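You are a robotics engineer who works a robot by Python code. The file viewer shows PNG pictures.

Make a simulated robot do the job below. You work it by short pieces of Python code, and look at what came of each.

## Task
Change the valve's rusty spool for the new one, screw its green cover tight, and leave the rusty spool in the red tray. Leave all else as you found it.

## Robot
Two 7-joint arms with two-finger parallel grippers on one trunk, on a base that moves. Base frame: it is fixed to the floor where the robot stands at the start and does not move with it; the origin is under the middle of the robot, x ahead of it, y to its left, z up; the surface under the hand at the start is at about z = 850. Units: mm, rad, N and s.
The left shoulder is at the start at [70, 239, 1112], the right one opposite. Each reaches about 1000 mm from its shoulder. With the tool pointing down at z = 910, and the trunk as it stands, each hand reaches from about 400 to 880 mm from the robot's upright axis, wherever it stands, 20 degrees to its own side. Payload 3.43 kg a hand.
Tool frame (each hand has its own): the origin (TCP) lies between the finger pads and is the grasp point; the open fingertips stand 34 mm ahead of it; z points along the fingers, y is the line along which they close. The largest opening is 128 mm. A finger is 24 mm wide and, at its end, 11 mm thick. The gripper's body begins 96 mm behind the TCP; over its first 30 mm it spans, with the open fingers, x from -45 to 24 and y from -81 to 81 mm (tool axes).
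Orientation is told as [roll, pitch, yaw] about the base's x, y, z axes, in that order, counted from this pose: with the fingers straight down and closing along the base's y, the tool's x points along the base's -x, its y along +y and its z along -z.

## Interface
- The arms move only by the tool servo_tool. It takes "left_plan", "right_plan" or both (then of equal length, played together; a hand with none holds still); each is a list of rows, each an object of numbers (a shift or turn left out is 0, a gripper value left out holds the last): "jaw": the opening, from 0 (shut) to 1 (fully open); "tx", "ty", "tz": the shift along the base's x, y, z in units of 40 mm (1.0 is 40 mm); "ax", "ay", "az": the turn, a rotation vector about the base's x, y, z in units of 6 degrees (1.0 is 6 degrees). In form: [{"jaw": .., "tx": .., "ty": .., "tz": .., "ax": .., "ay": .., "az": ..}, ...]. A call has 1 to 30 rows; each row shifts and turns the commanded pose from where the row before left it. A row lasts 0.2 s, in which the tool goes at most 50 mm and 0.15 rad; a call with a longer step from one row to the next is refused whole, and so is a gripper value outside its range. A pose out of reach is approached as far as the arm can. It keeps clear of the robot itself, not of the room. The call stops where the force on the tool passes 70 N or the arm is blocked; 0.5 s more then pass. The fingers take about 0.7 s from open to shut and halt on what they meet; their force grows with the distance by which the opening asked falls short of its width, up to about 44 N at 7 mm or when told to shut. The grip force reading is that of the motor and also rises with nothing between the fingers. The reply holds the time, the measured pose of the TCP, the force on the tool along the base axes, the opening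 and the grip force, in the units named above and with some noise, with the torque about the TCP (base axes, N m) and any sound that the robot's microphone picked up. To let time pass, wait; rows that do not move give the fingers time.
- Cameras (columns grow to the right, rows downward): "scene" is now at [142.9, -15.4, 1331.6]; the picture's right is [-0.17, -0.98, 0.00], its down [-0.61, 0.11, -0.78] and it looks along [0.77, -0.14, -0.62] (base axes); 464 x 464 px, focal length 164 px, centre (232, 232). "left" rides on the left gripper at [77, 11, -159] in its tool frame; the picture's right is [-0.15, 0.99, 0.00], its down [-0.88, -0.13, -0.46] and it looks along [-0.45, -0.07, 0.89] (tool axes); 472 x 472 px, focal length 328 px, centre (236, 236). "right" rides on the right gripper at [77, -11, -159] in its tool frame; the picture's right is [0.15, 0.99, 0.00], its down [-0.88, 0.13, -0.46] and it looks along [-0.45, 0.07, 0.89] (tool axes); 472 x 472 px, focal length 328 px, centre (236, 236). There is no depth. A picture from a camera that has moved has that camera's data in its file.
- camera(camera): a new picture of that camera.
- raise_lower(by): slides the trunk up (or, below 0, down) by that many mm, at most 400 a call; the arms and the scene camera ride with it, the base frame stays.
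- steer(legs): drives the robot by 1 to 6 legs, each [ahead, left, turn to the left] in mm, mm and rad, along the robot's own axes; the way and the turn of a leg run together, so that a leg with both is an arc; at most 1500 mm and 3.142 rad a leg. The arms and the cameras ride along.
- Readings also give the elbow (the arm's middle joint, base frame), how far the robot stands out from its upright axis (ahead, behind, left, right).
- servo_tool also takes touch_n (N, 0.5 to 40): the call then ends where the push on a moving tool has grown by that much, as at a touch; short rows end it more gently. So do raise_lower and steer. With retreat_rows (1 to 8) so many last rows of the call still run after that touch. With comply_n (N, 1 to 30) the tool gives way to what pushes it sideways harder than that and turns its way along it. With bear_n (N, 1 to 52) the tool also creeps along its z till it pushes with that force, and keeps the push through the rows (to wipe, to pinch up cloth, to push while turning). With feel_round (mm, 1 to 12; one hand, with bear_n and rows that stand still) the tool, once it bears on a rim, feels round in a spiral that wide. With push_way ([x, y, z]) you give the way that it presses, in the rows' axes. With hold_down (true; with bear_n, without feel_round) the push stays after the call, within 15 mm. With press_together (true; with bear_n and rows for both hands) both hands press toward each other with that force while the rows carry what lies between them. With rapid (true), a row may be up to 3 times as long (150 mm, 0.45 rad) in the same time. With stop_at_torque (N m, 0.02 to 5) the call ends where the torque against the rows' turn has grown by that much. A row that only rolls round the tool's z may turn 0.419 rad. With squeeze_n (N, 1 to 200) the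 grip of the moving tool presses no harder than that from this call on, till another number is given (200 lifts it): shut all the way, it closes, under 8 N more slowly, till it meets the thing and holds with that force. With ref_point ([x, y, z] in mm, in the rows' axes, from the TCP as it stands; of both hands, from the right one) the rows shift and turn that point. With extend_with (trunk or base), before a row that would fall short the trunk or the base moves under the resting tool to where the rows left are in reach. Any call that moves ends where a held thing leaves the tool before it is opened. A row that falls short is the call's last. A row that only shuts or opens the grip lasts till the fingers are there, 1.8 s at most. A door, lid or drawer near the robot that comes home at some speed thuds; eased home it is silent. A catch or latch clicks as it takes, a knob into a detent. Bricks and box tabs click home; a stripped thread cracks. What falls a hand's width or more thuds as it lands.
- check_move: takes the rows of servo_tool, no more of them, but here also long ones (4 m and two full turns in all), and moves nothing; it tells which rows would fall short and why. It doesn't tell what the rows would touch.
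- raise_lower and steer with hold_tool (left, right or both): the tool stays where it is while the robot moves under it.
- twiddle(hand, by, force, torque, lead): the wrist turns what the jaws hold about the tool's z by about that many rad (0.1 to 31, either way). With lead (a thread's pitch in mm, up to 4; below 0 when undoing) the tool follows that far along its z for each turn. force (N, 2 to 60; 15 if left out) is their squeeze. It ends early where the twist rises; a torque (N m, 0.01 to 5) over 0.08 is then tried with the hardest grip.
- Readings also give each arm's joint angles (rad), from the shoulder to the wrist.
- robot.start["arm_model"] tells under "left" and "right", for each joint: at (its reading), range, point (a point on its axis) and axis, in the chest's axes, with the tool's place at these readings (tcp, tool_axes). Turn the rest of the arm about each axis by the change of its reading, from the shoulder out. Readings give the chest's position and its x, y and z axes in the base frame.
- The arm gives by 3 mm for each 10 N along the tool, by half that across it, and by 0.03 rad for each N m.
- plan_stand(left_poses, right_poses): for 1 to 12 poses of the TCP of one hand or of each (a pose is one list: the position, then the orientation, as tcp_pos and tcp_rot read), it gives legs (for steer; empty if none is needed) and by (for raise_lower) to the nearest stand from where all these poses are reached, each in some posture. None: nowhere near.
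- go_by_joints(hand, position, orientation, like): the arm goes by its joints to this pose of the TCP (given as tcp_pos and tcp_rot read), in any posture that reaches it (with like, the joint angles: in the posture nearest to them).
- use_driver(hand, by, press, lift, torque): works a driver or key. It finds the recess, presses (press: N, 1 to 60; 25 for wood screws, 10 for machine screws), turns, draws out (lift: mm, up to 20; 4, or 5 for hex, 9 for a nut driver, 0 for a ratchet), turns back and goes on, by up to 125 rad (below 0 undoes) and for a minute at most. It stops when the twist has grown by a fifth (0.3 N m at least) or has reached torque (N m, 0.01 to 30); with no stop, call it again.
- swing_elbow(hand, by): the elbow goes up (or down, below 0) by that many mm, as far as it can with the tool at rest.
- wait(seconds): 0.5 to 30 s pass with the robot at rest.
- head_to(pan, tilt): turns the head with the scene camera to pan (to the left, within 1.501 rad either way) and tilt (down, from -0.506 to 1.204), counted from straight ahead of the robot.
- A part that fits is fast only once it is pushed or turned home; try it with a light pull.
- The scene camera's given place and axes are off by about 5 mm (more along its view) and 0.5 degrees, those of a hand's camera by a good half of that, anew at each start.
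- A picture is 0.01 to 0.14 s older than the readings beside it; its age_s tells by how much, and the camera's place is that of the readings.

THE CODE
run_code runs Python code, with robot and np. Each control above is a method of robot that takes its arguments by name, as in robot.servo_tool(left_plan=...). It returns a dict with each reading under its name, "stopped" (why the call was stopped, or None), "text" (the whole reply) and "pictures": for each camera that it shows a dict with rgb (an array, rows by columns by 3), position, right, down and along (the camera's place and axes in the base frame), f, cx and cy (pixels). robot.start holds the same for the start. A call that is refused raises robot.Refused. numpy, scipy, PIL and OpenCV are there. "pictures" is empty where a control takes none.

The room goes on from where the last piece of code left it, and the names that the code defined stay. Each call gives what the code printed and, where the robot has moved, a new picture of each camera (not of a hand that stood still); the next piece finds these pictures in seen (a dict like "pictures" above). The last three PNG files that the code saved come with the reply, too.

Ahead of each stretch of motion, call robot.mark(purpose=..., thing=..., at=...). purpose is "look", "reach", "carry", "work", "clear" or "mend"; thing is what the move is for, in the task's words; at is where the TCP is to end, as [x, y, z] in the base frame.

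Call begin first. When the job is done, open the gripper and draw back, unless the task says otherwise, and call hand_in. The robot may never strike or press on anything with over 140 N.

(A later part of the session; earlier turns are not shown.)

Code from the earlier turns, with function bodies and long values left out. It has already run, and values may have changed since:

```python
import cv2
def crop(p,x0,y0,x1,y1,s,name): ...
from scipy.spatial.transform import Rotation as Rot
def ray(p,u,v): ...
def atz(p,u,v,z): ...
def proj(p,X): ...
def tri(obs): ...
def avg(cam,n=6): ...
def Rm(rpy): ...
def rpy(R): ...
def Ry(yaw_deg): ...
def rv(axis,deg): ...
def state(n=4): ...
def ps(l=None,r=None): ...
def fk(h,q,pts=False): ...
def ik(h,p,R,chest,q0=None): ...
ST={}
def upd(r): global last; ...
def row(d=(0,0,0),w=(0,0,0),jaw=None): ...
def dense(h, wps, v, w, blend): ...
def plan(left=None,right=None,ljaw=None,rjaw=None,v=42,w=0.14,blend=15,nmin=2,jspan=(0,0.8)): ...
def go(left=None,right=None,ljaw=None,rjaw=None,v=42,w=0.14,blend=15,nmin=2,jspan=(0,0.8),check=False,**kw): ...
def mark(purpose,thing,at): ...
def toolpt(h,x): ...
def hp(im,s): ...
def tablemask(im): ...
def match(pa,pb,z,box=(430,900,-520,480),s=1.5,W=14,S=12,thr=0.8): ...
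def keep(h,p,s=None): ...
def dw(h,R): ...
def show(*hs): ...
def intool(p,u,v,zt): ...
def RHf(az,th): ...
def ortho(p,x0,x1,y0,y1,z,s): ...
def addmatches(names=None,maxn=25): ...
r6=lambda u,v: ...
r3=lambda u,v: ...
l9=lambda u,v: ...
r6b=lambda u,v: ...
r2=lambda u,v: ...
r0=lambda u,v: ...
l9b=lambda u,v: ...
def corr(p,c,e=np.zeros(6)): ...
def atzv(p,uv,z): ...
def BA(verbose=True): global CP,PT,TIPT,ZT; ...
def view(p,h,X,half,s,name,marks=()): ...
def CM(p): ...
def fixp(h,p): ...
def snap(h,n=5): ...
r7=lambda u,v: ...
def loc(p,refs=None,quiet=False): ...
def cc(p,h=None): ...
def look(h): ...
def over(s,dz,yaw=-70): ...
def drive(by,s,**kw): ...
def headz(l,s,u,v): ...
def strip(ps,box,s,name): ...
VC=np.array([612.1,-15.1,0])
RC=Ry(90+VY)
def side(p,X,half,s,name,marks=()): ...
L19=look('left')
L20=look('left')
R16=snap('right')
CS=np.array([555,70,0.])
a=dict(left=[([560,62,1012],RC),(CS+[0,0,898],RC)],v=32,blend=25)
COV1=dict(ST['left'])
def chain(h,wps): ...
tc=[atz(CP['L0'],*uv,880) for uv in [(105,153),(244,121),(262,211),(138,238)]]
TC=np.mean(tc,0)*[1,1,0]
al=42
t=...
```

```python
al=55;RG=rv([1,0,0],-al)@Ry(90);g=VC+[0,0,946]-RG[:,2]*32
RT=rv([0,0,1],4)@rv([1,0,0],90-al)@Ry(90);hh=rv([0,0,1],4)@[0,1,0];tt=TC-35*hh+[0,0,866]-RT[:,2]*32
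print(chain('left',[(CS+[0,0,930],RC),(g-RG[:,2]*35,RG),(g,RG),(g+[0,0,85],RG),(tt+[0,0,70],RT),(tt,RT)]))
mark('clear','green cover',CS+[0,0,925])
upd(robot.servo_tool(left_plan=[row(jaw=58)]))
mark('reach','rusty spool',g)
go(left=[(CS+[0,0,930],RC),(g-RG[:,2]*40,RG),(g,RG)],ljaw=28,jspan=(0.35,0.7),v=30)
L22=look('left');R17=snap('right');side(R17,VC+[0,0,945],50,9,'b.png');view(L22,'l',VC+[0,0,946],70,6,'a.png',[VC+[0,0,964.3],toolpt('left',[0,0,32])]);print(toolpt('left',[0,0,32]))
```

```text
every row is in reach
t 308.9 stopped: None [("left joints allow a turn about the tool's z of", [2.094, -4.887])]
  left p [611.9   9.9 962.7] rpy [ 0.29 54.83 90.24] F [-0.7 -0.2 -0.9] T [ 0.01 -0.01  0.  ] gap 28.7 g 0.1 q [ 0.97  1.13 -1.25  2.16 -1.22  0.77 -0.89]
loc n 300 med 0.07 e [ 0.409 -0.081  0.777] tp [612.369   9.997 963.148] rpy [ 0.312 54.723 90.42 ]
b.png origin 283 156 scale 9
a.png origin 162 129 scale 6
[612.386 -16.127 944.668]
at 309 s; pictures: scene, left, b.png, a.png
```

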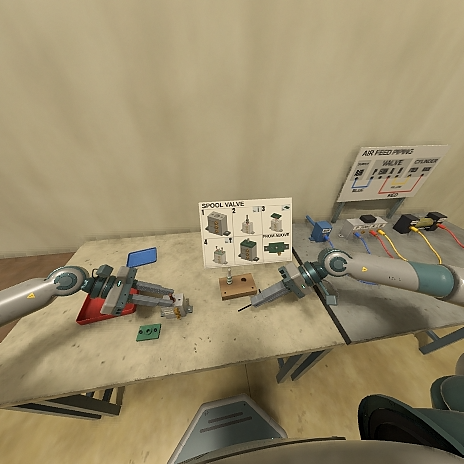

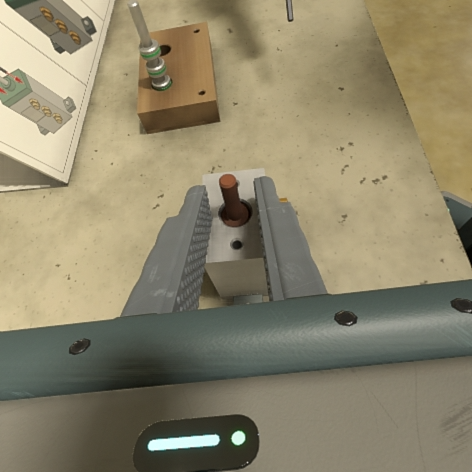

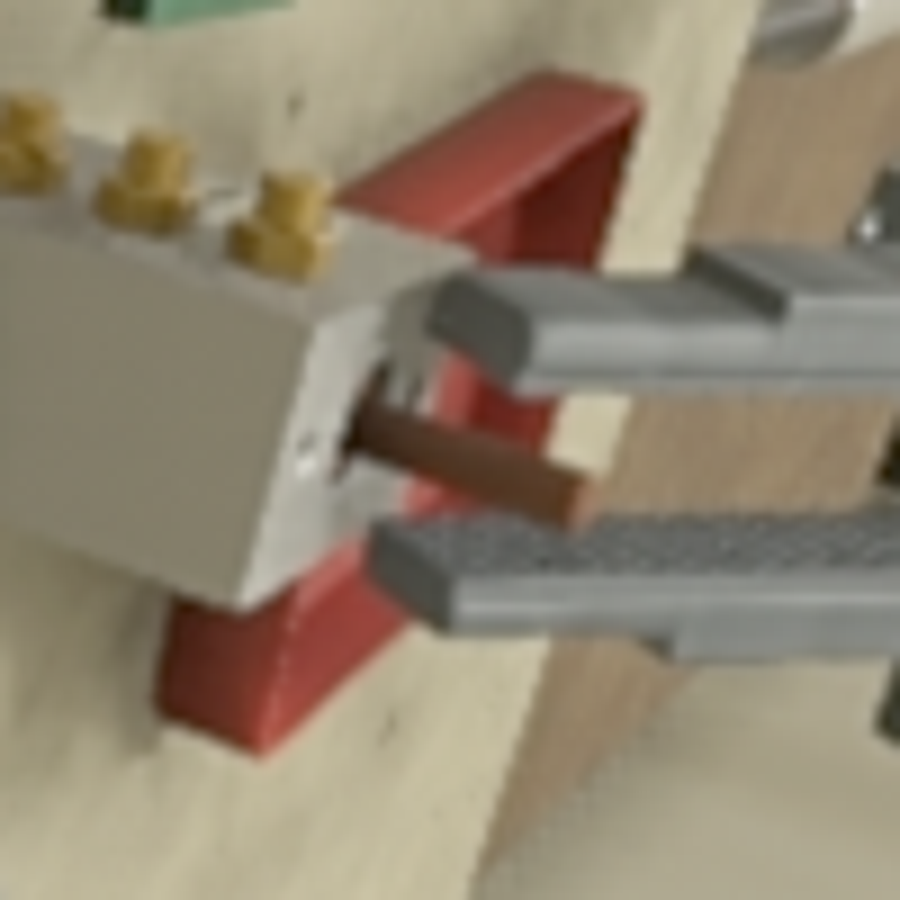

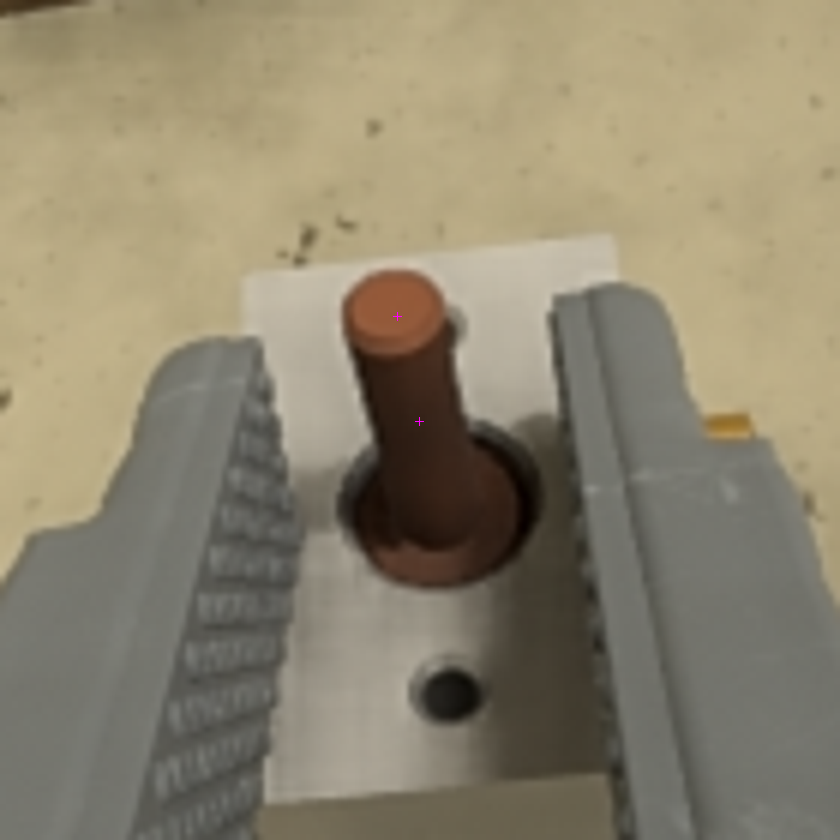

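```python
upd(robot.servo_tool(left_plan=[{'jaw':0}]));show('left')
L23=look('left');OLD0=dict(ST['left'])
mark('work','rusty spool',ST['left']['p']+[0,0,82])
upd(robot.servo_tool(left_plan=[row((0,0,2.3))]*3+[row((0,0,5))]*15,touch_n=30));show('left')
L24=look('left');R18=snap('right');side(R18,VC+[0,0,975],70,7,'b.png',[VC+[0,0,z] for z in (929,940,950,960)]);view(L24,'l',VC+[0,0,946],70,6,'a.png')
```

```text
t 309.4 stopped: None [('left_mean force', [0.16, 0.17, 0.11]), ('right_mean force', [-0.17, -0.48, -0.37]), ("left joints allow a turn about the tool's z of", [2.094, -4.887])]
  left p [612.    9.9 962.7] rpy [ 0.29 54.72 90.47] F [-1.   0.1 -1.3] T [-0.02 -0.04 -0.03] gap 8.5 g 44.0 q [ 0.97  1.13 -1.25  2.16 -1.22  0.77 -0.89]
loc n 322 med 0.07 e [ 0.425 -0.177  0.753] tp [612.428   9.921 963.105] rpy [ 0.383 54.708 90.489]
t 313.6 stopped: None [("left joints allow a turn about the tool's z of", [2.269, -4.538])]
  left p [ 612.4   11.  1043.9] rpy [-0.34 55.18 89.9 ] F [-0.1 -0.4 -0.3] T [-0.01  0.03 -0.02] gap 8.4 g 44.1 q [ 1.09  1.16 -1.16  2.22 -1.15  0.86 -0.76]
loc n 294 med 0.08 e [ 0.24  -0.66   1.217] tp [ 612.05     9.943 1044.542] rpy [-0.218 55.148 89.982]
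b.png origin 285 144 scale 7
a.png origin 175 184 scale 6
at 314 s; pictures: scene, left, b.png, a.png
```

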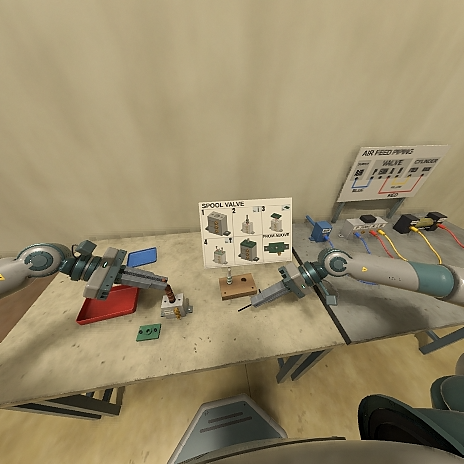

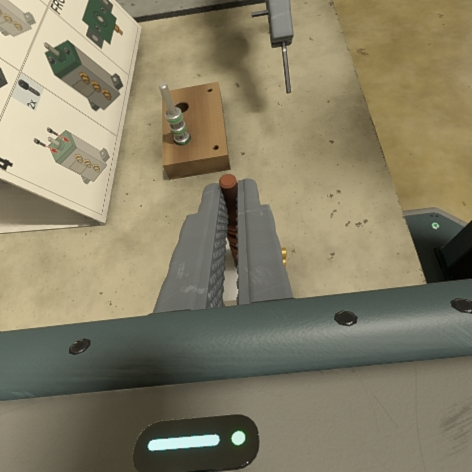

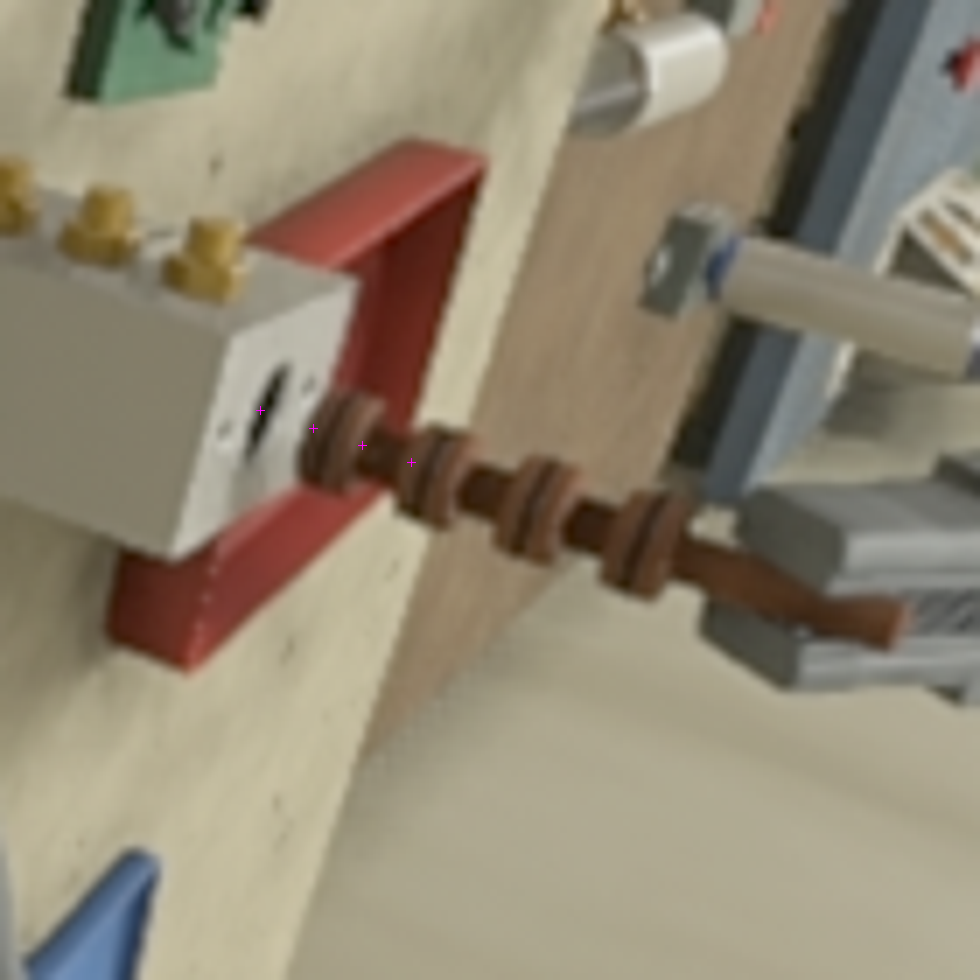

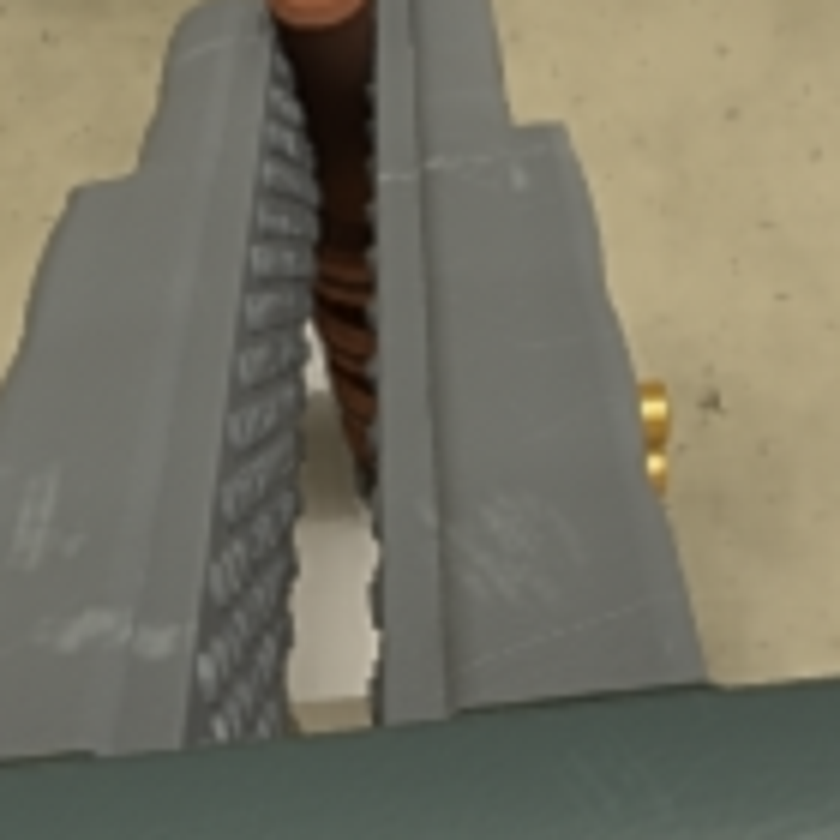

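```python
p0=ST['left']['p'];Rmid=Rot.from_rotvec(0.85*dw('left',RT)).as_matrix()@ST['left']['R']
a=dict(left=[(tt+[-12,-25,125],Rmid),(tt+[0,0,60],RT),(tt+[0,0,7],RT)],v=35,blend=25)
t=robot.check_move(**plan(**a))['text'];print(t)
if 'every row' in t:
    mark('carry','rusty spool',tt);go(**a)
    upd(robot.servo_tool(left_plan=[row((0,0,-1.5))]*11,touch_n=3));show('left');print(toolpt('left',[0,0,32]))
    L25=snap('left');crop(L25,130,40,350,280,4,'a.png')
```

```text
every row is in reach
t 317.0 stopped: None [("left joints allow a turn about the tool's z of", [2.793, -3.142])]
  left p [687.1 177.2 899.2] rpy [ -0.06 -34.78  94.19] F [-0.5  0.1  0. ] T [-0.03 -0.02  0.05] gap 8.4 g 43.8 q [ 1.65  0.63 -2.09  1.93 -1.8   1.7  -0.17]
t 319.4 stopped: stopped in row 9 (left hand): the force on the tool changed by as much as was asked; the commanded pose now lies on the row's line, as far along as the tool got [("left joints allow a turn about the tool's z of", [2.793, -3.142])]
  left p [686.  174.9 891.2] rpy [ -0.11 -35.24  94.14] F [-0.3  0.8 -0.5] T [ 0.03 -0.02  0.  ] gap 8.4 g 44.1 q [ 1.63  0.62 -2.1   1.92 -1.81  1.7  -0.16]
[684.732 193.319 865.063]
at 319 s; pictures: scene, left, a.png
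```

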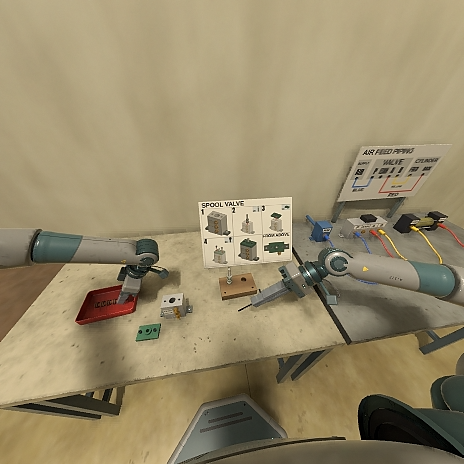

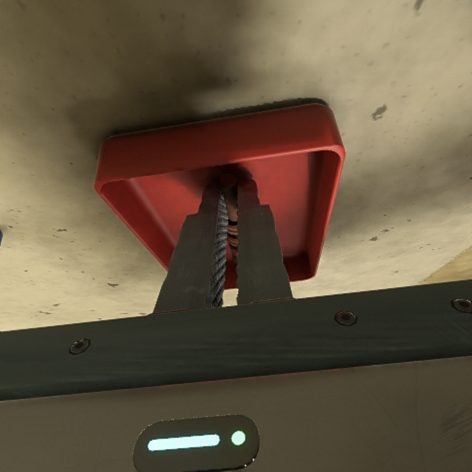

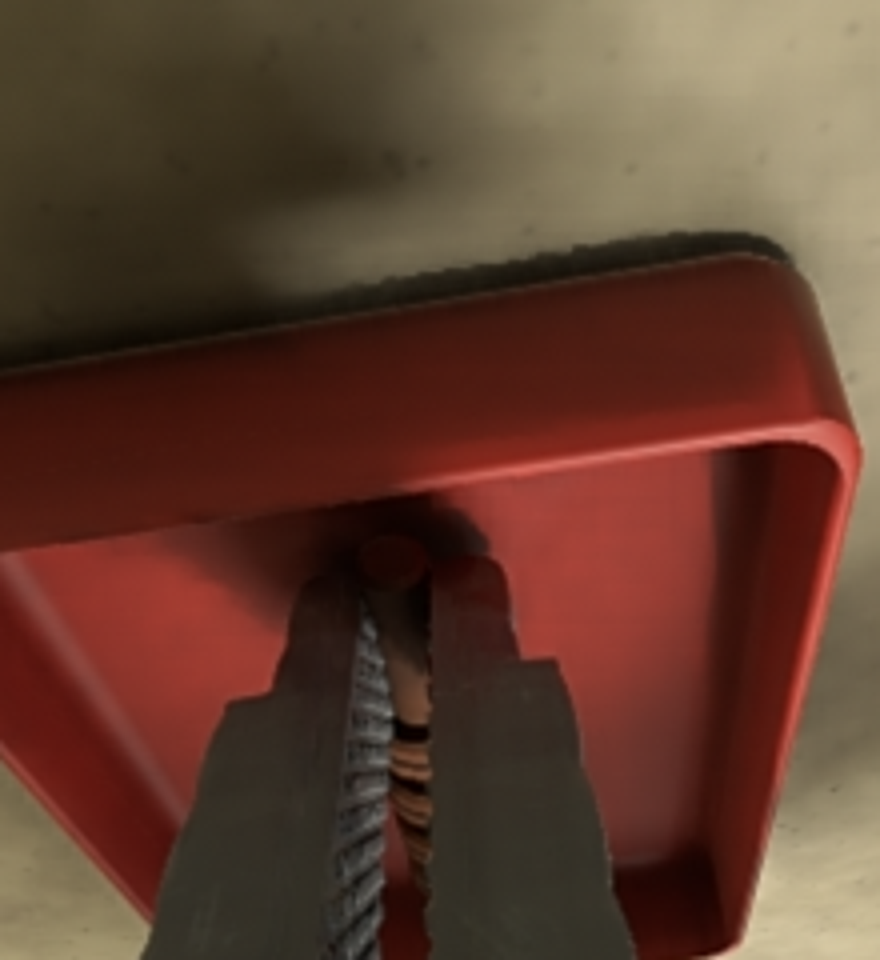

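```python
NS=np.array([683.4,-221.8,0]);p0=ST['left']['p']
mark('clear','rusty spool',p0+[0,-15,50])
upd(robot.servo_tool(left_plan=[row(jaw=30)]))
a=dict(left=[(p0+[0,-15,60],None),([688,20,1030],Rot.from_rotvec(0.6*dw('left',RC)).as_matrix()@ST['left']['R']),(NS+[0,10,1030],RC),(NS+[0,0,1006],RC)],blend=25)
t=robot.check_move(**plan(**a))['text'];print(t)
if 'every row' in t:
    mark('reach','new spool',NS+[0,0,970]);go(**a)
    L26=look('left');view(L26,'l',NS+[0,0,930],50,9,'a.png',[NS+[0,0,962],NS+[0,0,880],PT['h1'],PT['big']])
    S3=avg('scene',5);crop(S3,65,265,205,350,7,'b.png')
```

```text
every row is in reach
t 324.1 stopped: None [("left joints allow a turn about the tool's z of", [2.967, -3.665])]
  left p [ 684.5 -222.5 1006.1] rpy [ 0.17  0.17 88.01] F [-0.4  0.2 -0.2] T [-0.01  0.01  0.  ] gap 30.2 g 0.1 q [ 1.67  0.13 -1.67  1.71 -1.49  1.46 -0.04]
loc n 163 med 0.08 e [-0.064 -0.202  0.685] tp [ 684.71  -222.794 1006.675] rpy [ 0.192  0.172 88.078]
a.png origin 184 129 scale 9
at 324 s; pictures: scene, left, a.png, b.png
```

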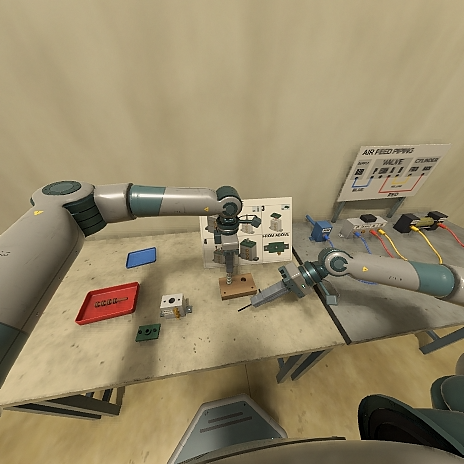

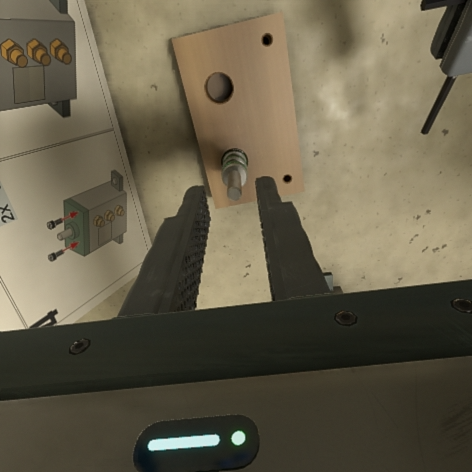

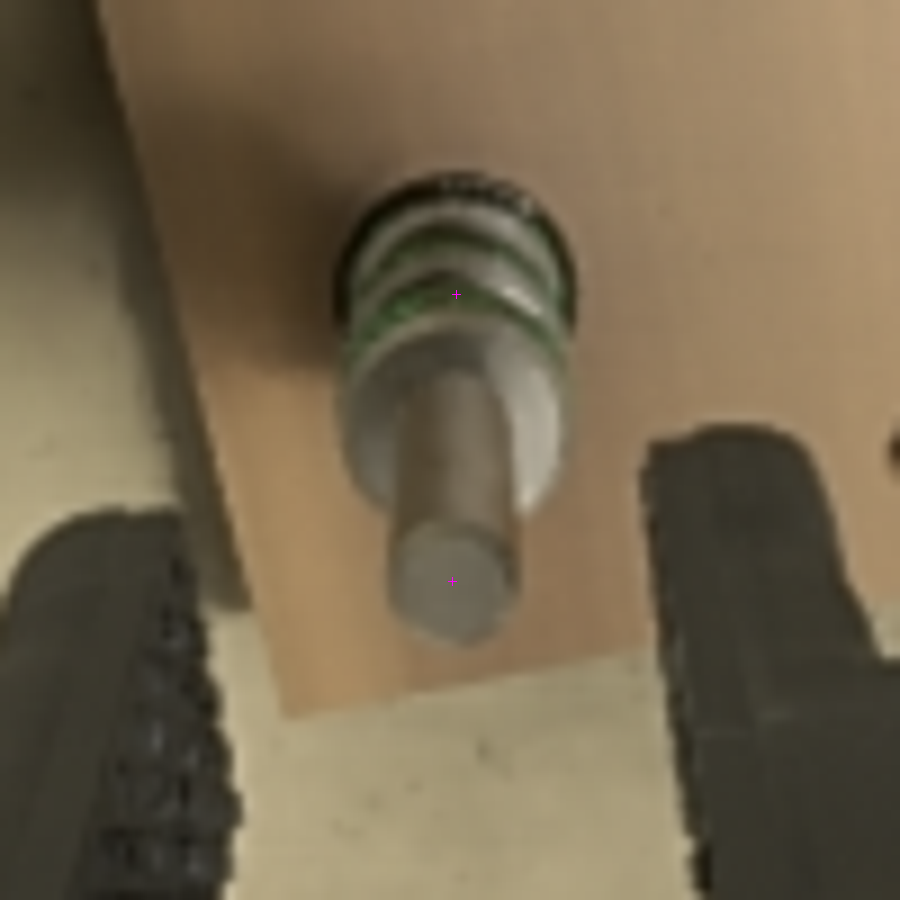

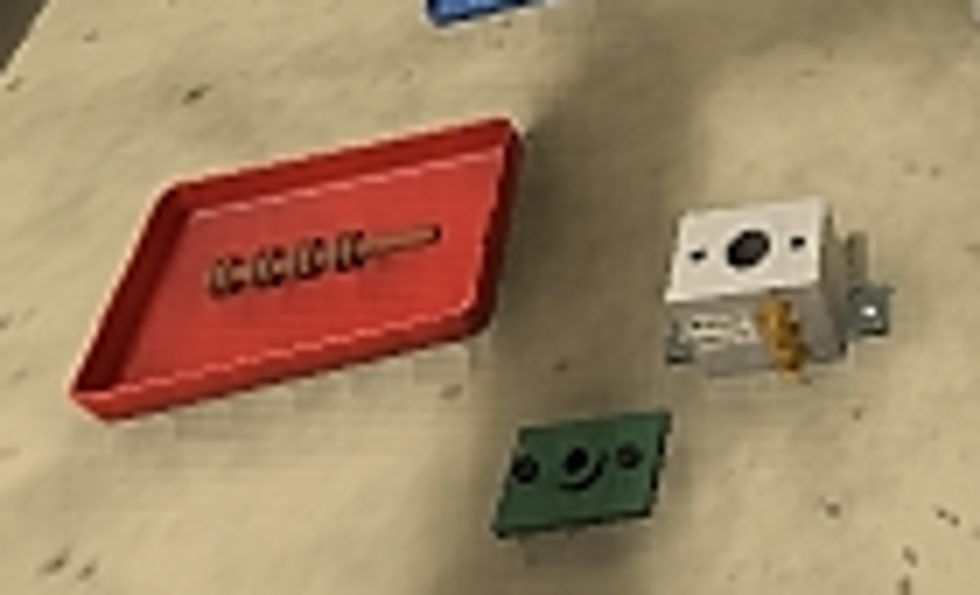

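```python
NS=np.array([683.3,-221.7,0])
go(left=[(NS+[0,0,968.3],RC)],v=16)
upd(robot.servo_tool(left_plan=[{'jaw':0}]));show('left')
L27=look('left');NEW0=dict(ST['left'])
FOOT=ST['left']['R'].T@(NS+[0,0,856]-ST['left']['p']);STOP=ST['left']['R'].T@(NS+[0,0,962]-ST['left']['p']);print('foot',FOOT,'top',STOP)
if 6<ST['left']['gap']<11:
    p0=ST['left']['p'];Rn=ST['left']['R'];tg=VC+[0,0,937]-Rn@FOOT
    mark('carry','new spool',tg)
    go(left=[(p0+[0,0,50],None),(p0*0.6+tg*0.4+[0,0,62],None),(tg+[0,0,16],None),(tg,None)],v=30,blend=15)
    L28=look('left');R19=snap('right');print(toolpt('left',FOOT)-VC,toolpt('left',STOP)-VC)
    side(R19,VC+[0,0,975],70,7,'b.png',[VC+[0,0,z] for z in (929.3,937,960,980,1000)]);view(L28,'l',VC+[0,0,929],45,10,'a.png',[VC+[0,0,929.3],toolpt('left',FOOT)])
```

```text
t 325.5 stopped: None [("left joints allow a turn about the tool's z of", [2.967, -2.967])]
  left p [ 682.5 -220.3  968.9] rpy [-0.23  0.17 88.06] F [ 0.5 -0.2  0. ] T [ 0.   -0.01  0.  ] gap 30.2 g 0.1 q [ 1.62  0.13 -1.71  1.72 -1.55  1.42 -0.02]
t 326.1 stopped: None [('left_mean force', [-0.12, -0.08, -0.17]), ('right_mean force', [0.0, 0.07, -0.37]), ("left joints allow a turn about the tool's z of", [2.967, -2.967])]
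  left p [ 682.7 -220.   968.7] rpy [-0.11  0.17 88.06] F [ 0.6 -0.1 -0.2] T [0.01 0.02 0.  ] gap 8.6 g 43.9 q [ 1.61  0.13 -1.71  1.72 -1.55  1.43 -0.02]
loc n 139 med 0.13 e [ 0.367 -0.791 -0.346] tp [ 683.257 -221.152  968.321] rpy [-0.093  0.156 88.065]
foot [  0.241   0.121 112.322] top [ 0.529 -0.051  6.323]
t 329.0 stopped: None [("left joints allow a turn about the tool's z of", [2.967, -2.967])]
  left p [ 611.   -15.2 1049.1] rpy [-0.23  0.17 88.06] F [-0.7 -0.6 -1.3] T [ 0.04 -0.02  0.  ] gap 8.6 g 44.4 q [ 1.75  0.64 -1.64  2.23 -1.44  1.51 -0.02]
loc n 259 med 0.06 e [ 0.094 -0.339  0.599] tp [ 611.528  -15.066 1049.39 ] rpy [-0.114  0.16  88.08 ]
[ -0.488  -0.523 937.069] [  -0.526   -0.514 1043.068]
b.png origin 285 144 scale 7
a.png origin 188 118 scale 10
at 329 s; pictures: scene, left, b.png, a.png
```

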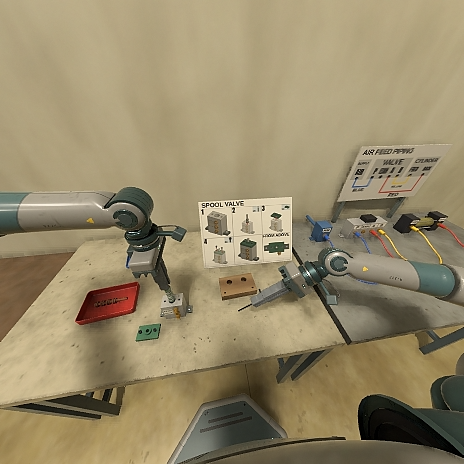

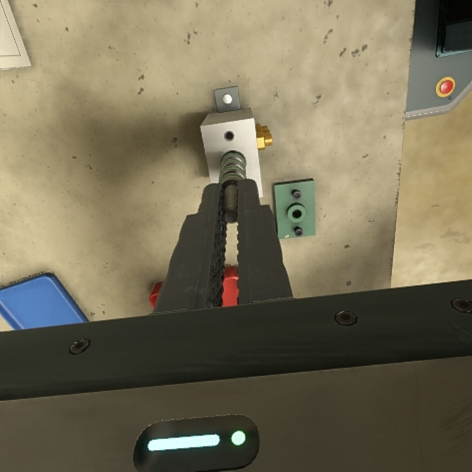

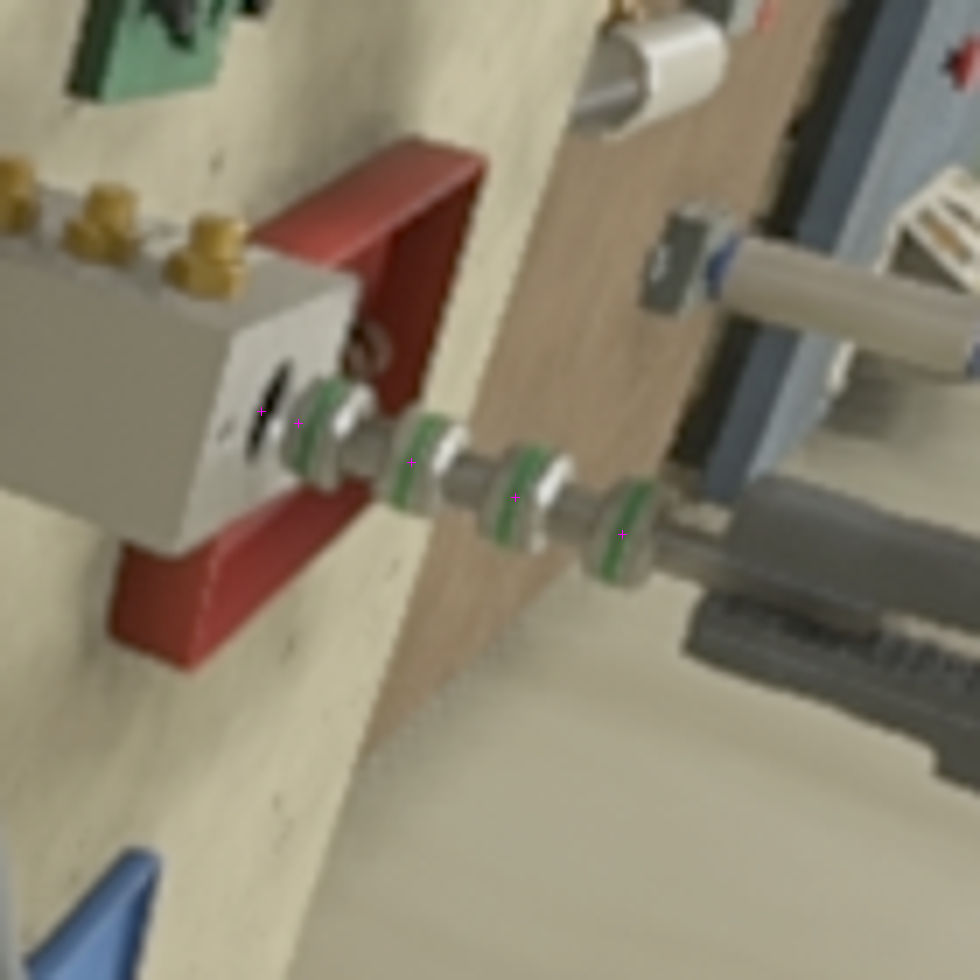

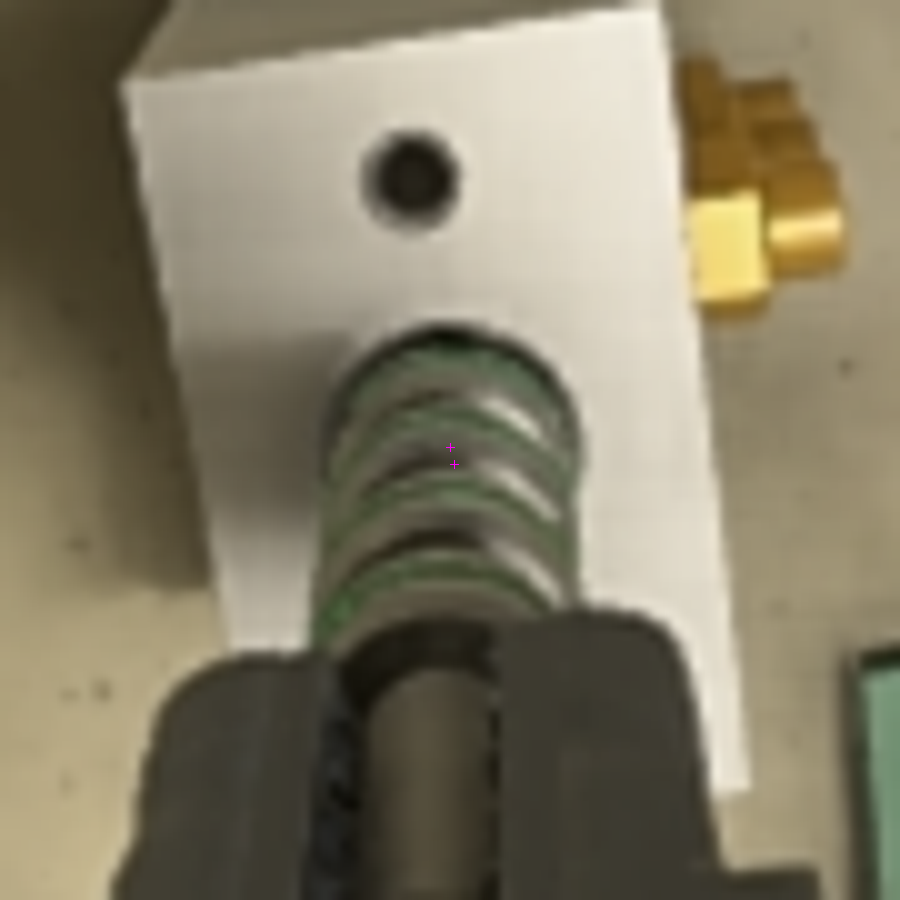

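```python
mark('work','new spool',ST['left']['p']+[0.5,0.5,-79])
rows=[row((0.25,0.25,-2.5))]*2+[row((0,0,-2))]*4+[row((0,0,-5))]*12+[row((0,0,-1.5))]*8
upd(robot.servo_tool(left_plan=rows,touch_n=15));show('left')
L29=look('left');R20=snap('right');print(toolpt('left',FOOT)-VC,toolpt('left',STOP)-VC)
side(R20,VC+[0,0,945],50,9,'b.png',[VC+[0,0,z] for z in (929.3,964.3)]);view(L29,'l',VC+[0,0,929],55,8,'a.png',[VC+[0,0,964.3]])
```

```text
t 335.1 stopped: stopped in row 26 (left hand): the force on the tool changed by as much as was asked; the commanded pose now lies on the row's line, as far along as the tool got [("left joints allow a turn about the tool's z of", [2.967, -2.967])]
  left p [613.2 -13.  972.1] rpy [-0.11  0.29 88.06] F [ 0.7 -0.9 -0.8] T [-0.05  0.05  0.  ] gap 8.6 g 44.1 q [ 1.63  0.64 -1.74  2.24 -1.62  1.43 -0.01]
loc n 204 med 0.08 e [-0.279 -0.39  -0.247] tp [612.395 -13.903 971.165] rpy [-0.006  0.233 88.073]
[  0.163   0.503 858.845] [  0.329   0.64  964.844]
b.png origin 283 156 scale 9
a.png origin 177 137 scale 8
at 335 s; pictures: scene, left, b.png, a.png
```

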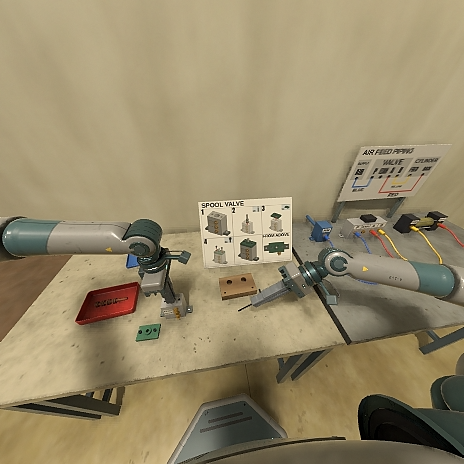

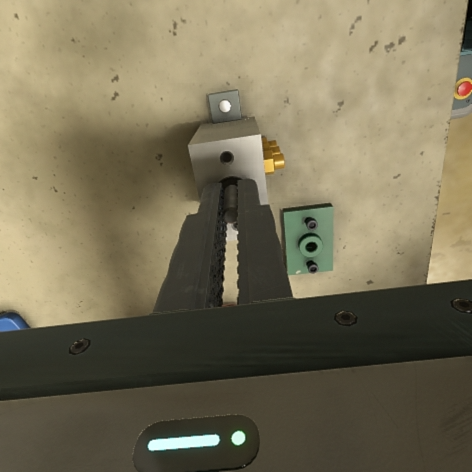

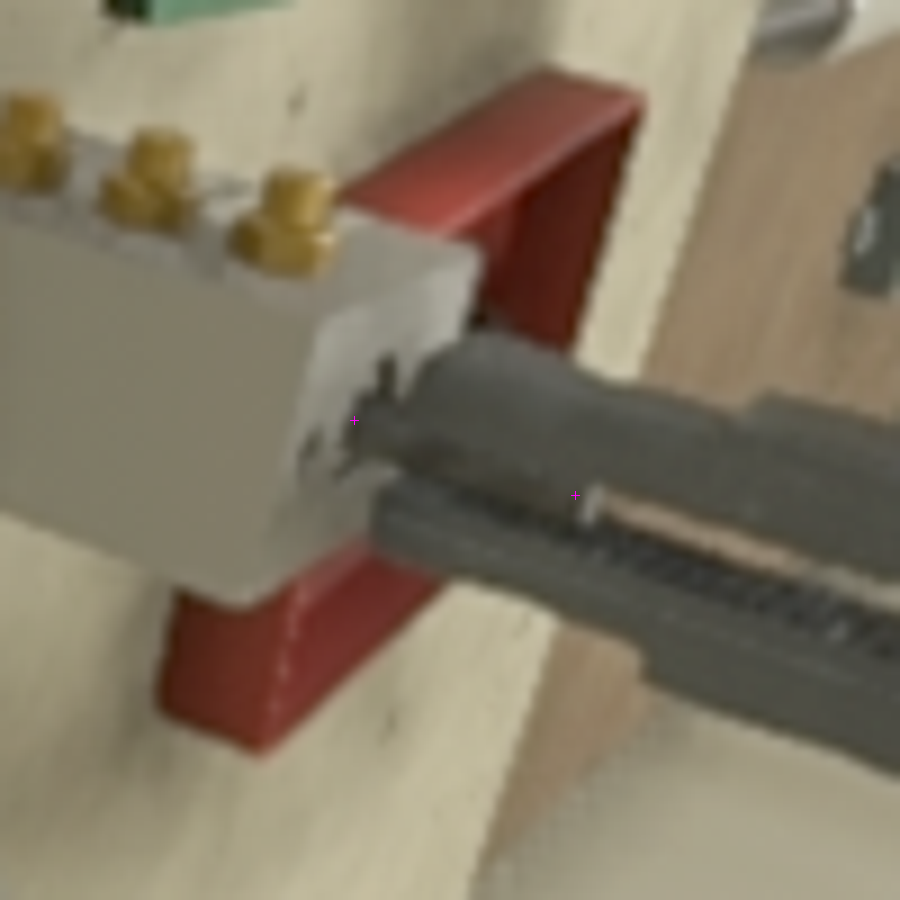

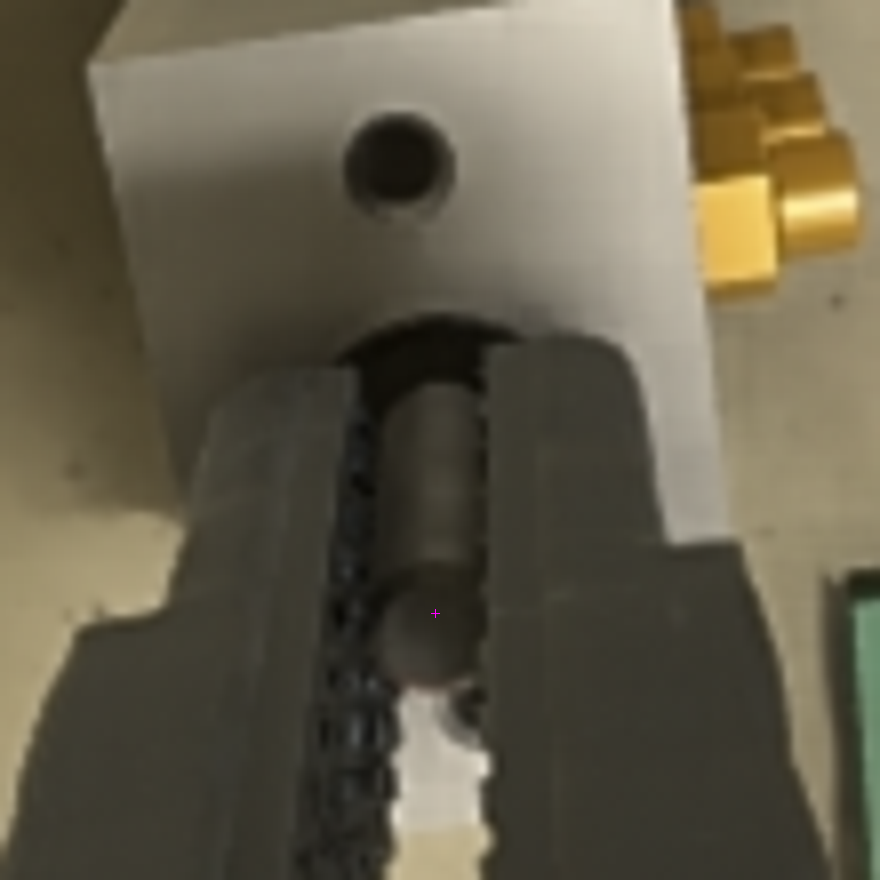

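```python
p0=ST['left']['p'];cg=COV1['p']+[0,0,0.3];Rg=Ry(87.7)
mark('clear','new spool',p0+[0,35,14])
upd(robot.servo_tool(left_plan=[row(jaw=30)]))
mark('reach','green cover',cg)
go(left=[(p0+[0,35,14],RC),(cg*[1,1,0]+[0,0,975],Rg),(cg,Rg)],ljaw=58,jspan=(0,0.3),v=26,blend=15)
L30=look('left');R21=snap('right');side(R21,VC+[0,0,945],50,9,'b.png',[VC+[0,0,z] for z in (929.3,964.3)]);crop(L30,160,120,300,280,6,'a.png')
```

```text
t 338.2 stopped: None [("left joints allow a turn about the tool's z of", [3.142, -3.142])]
  left p [554.4  70.3 887.9] rpy [-0.17 -0.06 87.66] F [-0.9  0.9 -0.3] T [ 0.03  0.01 -0.01] gap 57.7 g 0.1 q [ 1.48  0.86 -1.86  2.4  -1.89  1.37 -0.04]
loc n 71 med 0.13 e [ 0.288 -0.511  0.264] tp [554.649  69.806 887.642] rpy [-0.093 -0.07  87.663]
b.png origin 283 156 scale 9
at 338 s; pictures: scene, left, b.png, a.png
```

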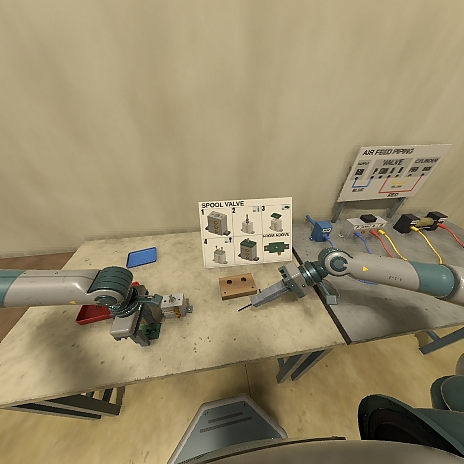

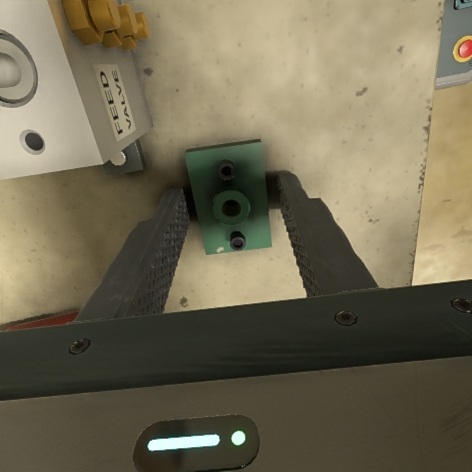

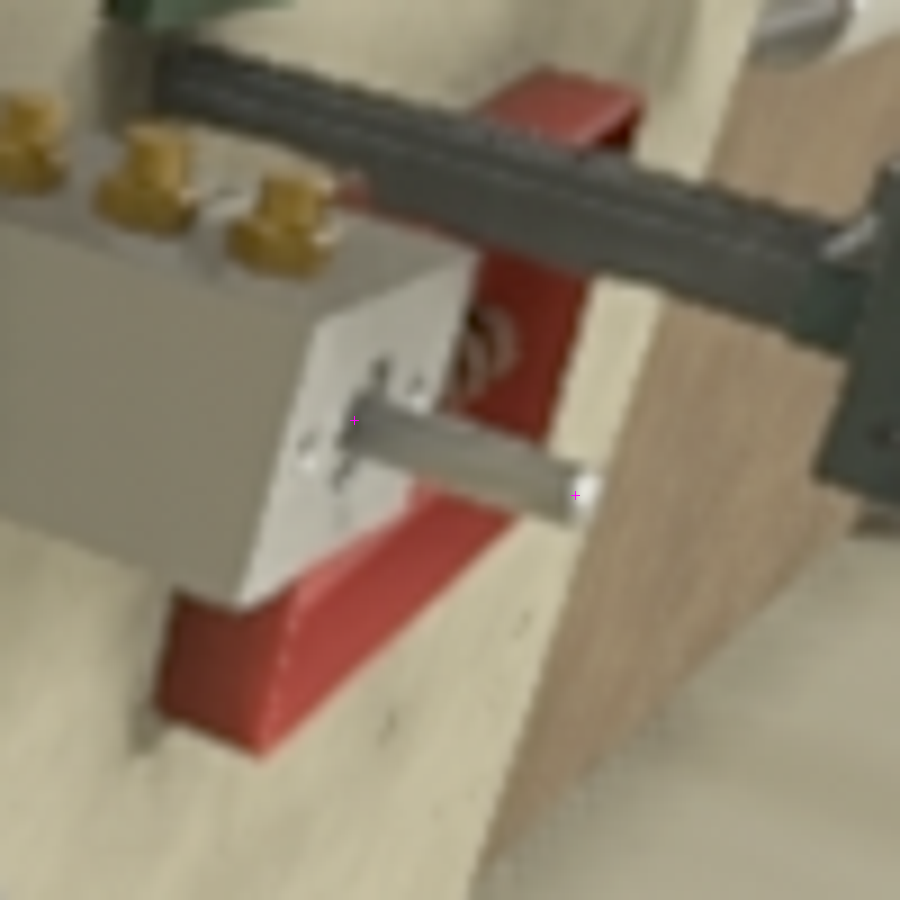

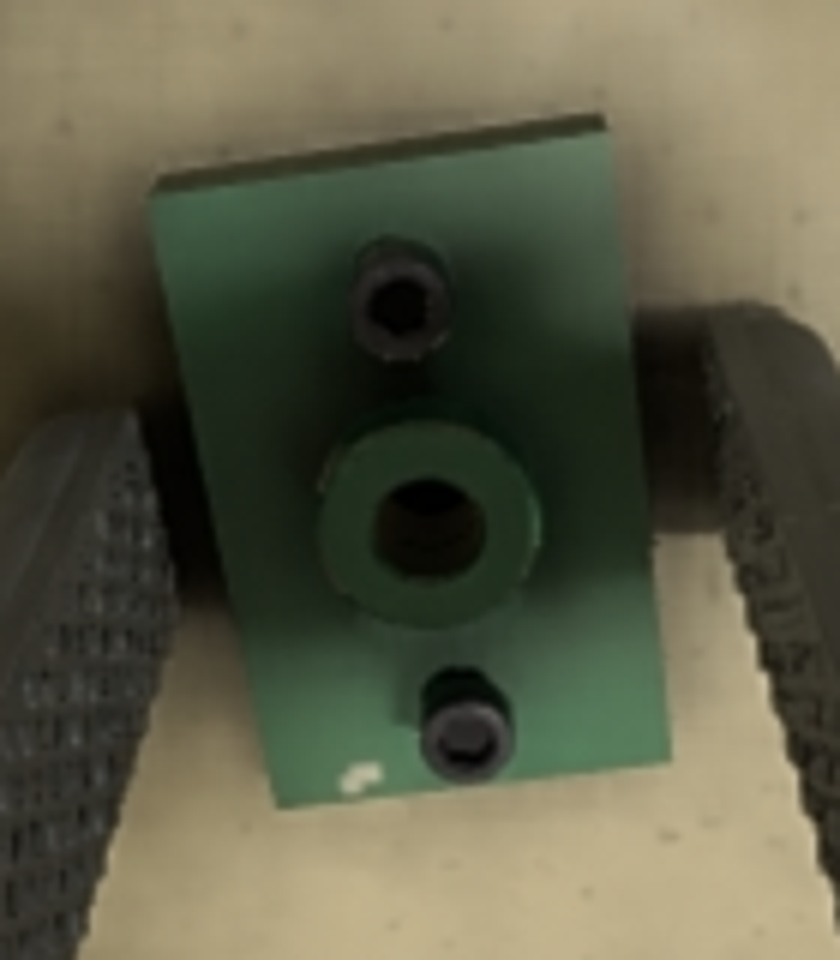

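```python
upd(robot.servo_tool(left_plan=[{'jaw':0}]));show('left')
L31=look('left')
RC=Ry(88.25);p0=ST['left']['p'];tg=VC+[0,-0.3,1007]
mark('carry','green cover',VC+[0,0,967])
go(left=[(p0+[0,0,110],RC),(p0*[.5,.5,0]+tg*[.5,.5,0]+[0,0,1020],RC),(tg+[0,0,10],RC),(tg,RC)],v=28,blend=15)
L32=look('left');R22=snap('right')
def covfit(p):
    # fit the cover's top outline and boss in the tool frame from the green mask
    f=p['rgb'].astype(np.float32);return cv2.GaussianBlur((f[...,1]-f[...,0])/(f[...,1]+f[...,0]+8),(0,0),0.7)
m=np.zeros((472,472),np.uint8);m[130:262,178:282]=1
W=np.eye(2,3,dtype=np.float32);c_,W=cv2.findTransformECC(np.clip(covfit(L19),0,.1),np.clip(covfit(L32),0,.1),W,cv2.MOTION_EUCLIDEAN,(3,100,1e-6),m,1)
print('cover shift in hand px',W@[232,200,1]-[232,200],np.degrees(np.arctan2(W[1,0],W[0,0])),c_)
side(R22,VC+[0,0,960],50,9,'b.png');view(L32,'l',VC+[0,0,980],72,6,'a.png',[VC+[0,0,ST['left']['p'][2]-21.8]]+[PT[k]+[0,0,ST['left']['p'][2]-967.2] for k in ('cA','cB','cC')])
```

```text
t 339.6 stopped: None [('left_mean force', [0.02, -0.14, 0.03]), ('right_mean force', [0.03, -0.1, -0.35]), ("left joints allow a turn about the tool's z of", [3.142, -3.142])]
  left p [554.4  70.5 888.2] rpy [-0.06 -0.06 87.66] F [-0.4  0.4 -0.3] T [-0.01 -0.01 -0.02] gap 43.2 g 44.1 q [ 1.48  0.86 -1.86  2.4  -1.89  1.38 -0.04]
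loc n 78 med 0.13 e [ 0.261 -0.473  0.26 ] tp [554.611  70.1   887.903] rpy [ 0.003 -0.093 87.661]
t 342.0 stopped: None [("left joints allow a turn about the tool's z of", [2.967, -2.967])]
  left p [ 611.   -14.8 1006.6] rpy [-0.11  0.   88.18] F [ 0.6 -0.4 -0.2] T [0.02 0.   0.02] gap 43.3 g 44.4 q [ 1.69  0.63 -1.7   2.24 -1.53  1.47 -0.01]
loc n 231 med 0.07 e [ 1.259 -0.579  0.515] tp [ 612.398  -15.901 1007.076] rpy [-0.031 -0.078 88.194]
cover shift in hand px [ 0.224 -0.156] -0.11717788 0.9266066524993549
b.png origin 294 160 scale 9
a.png origin 161 131 scale 6
at 342 s; pictures: scene, left, b.png, a.png
```

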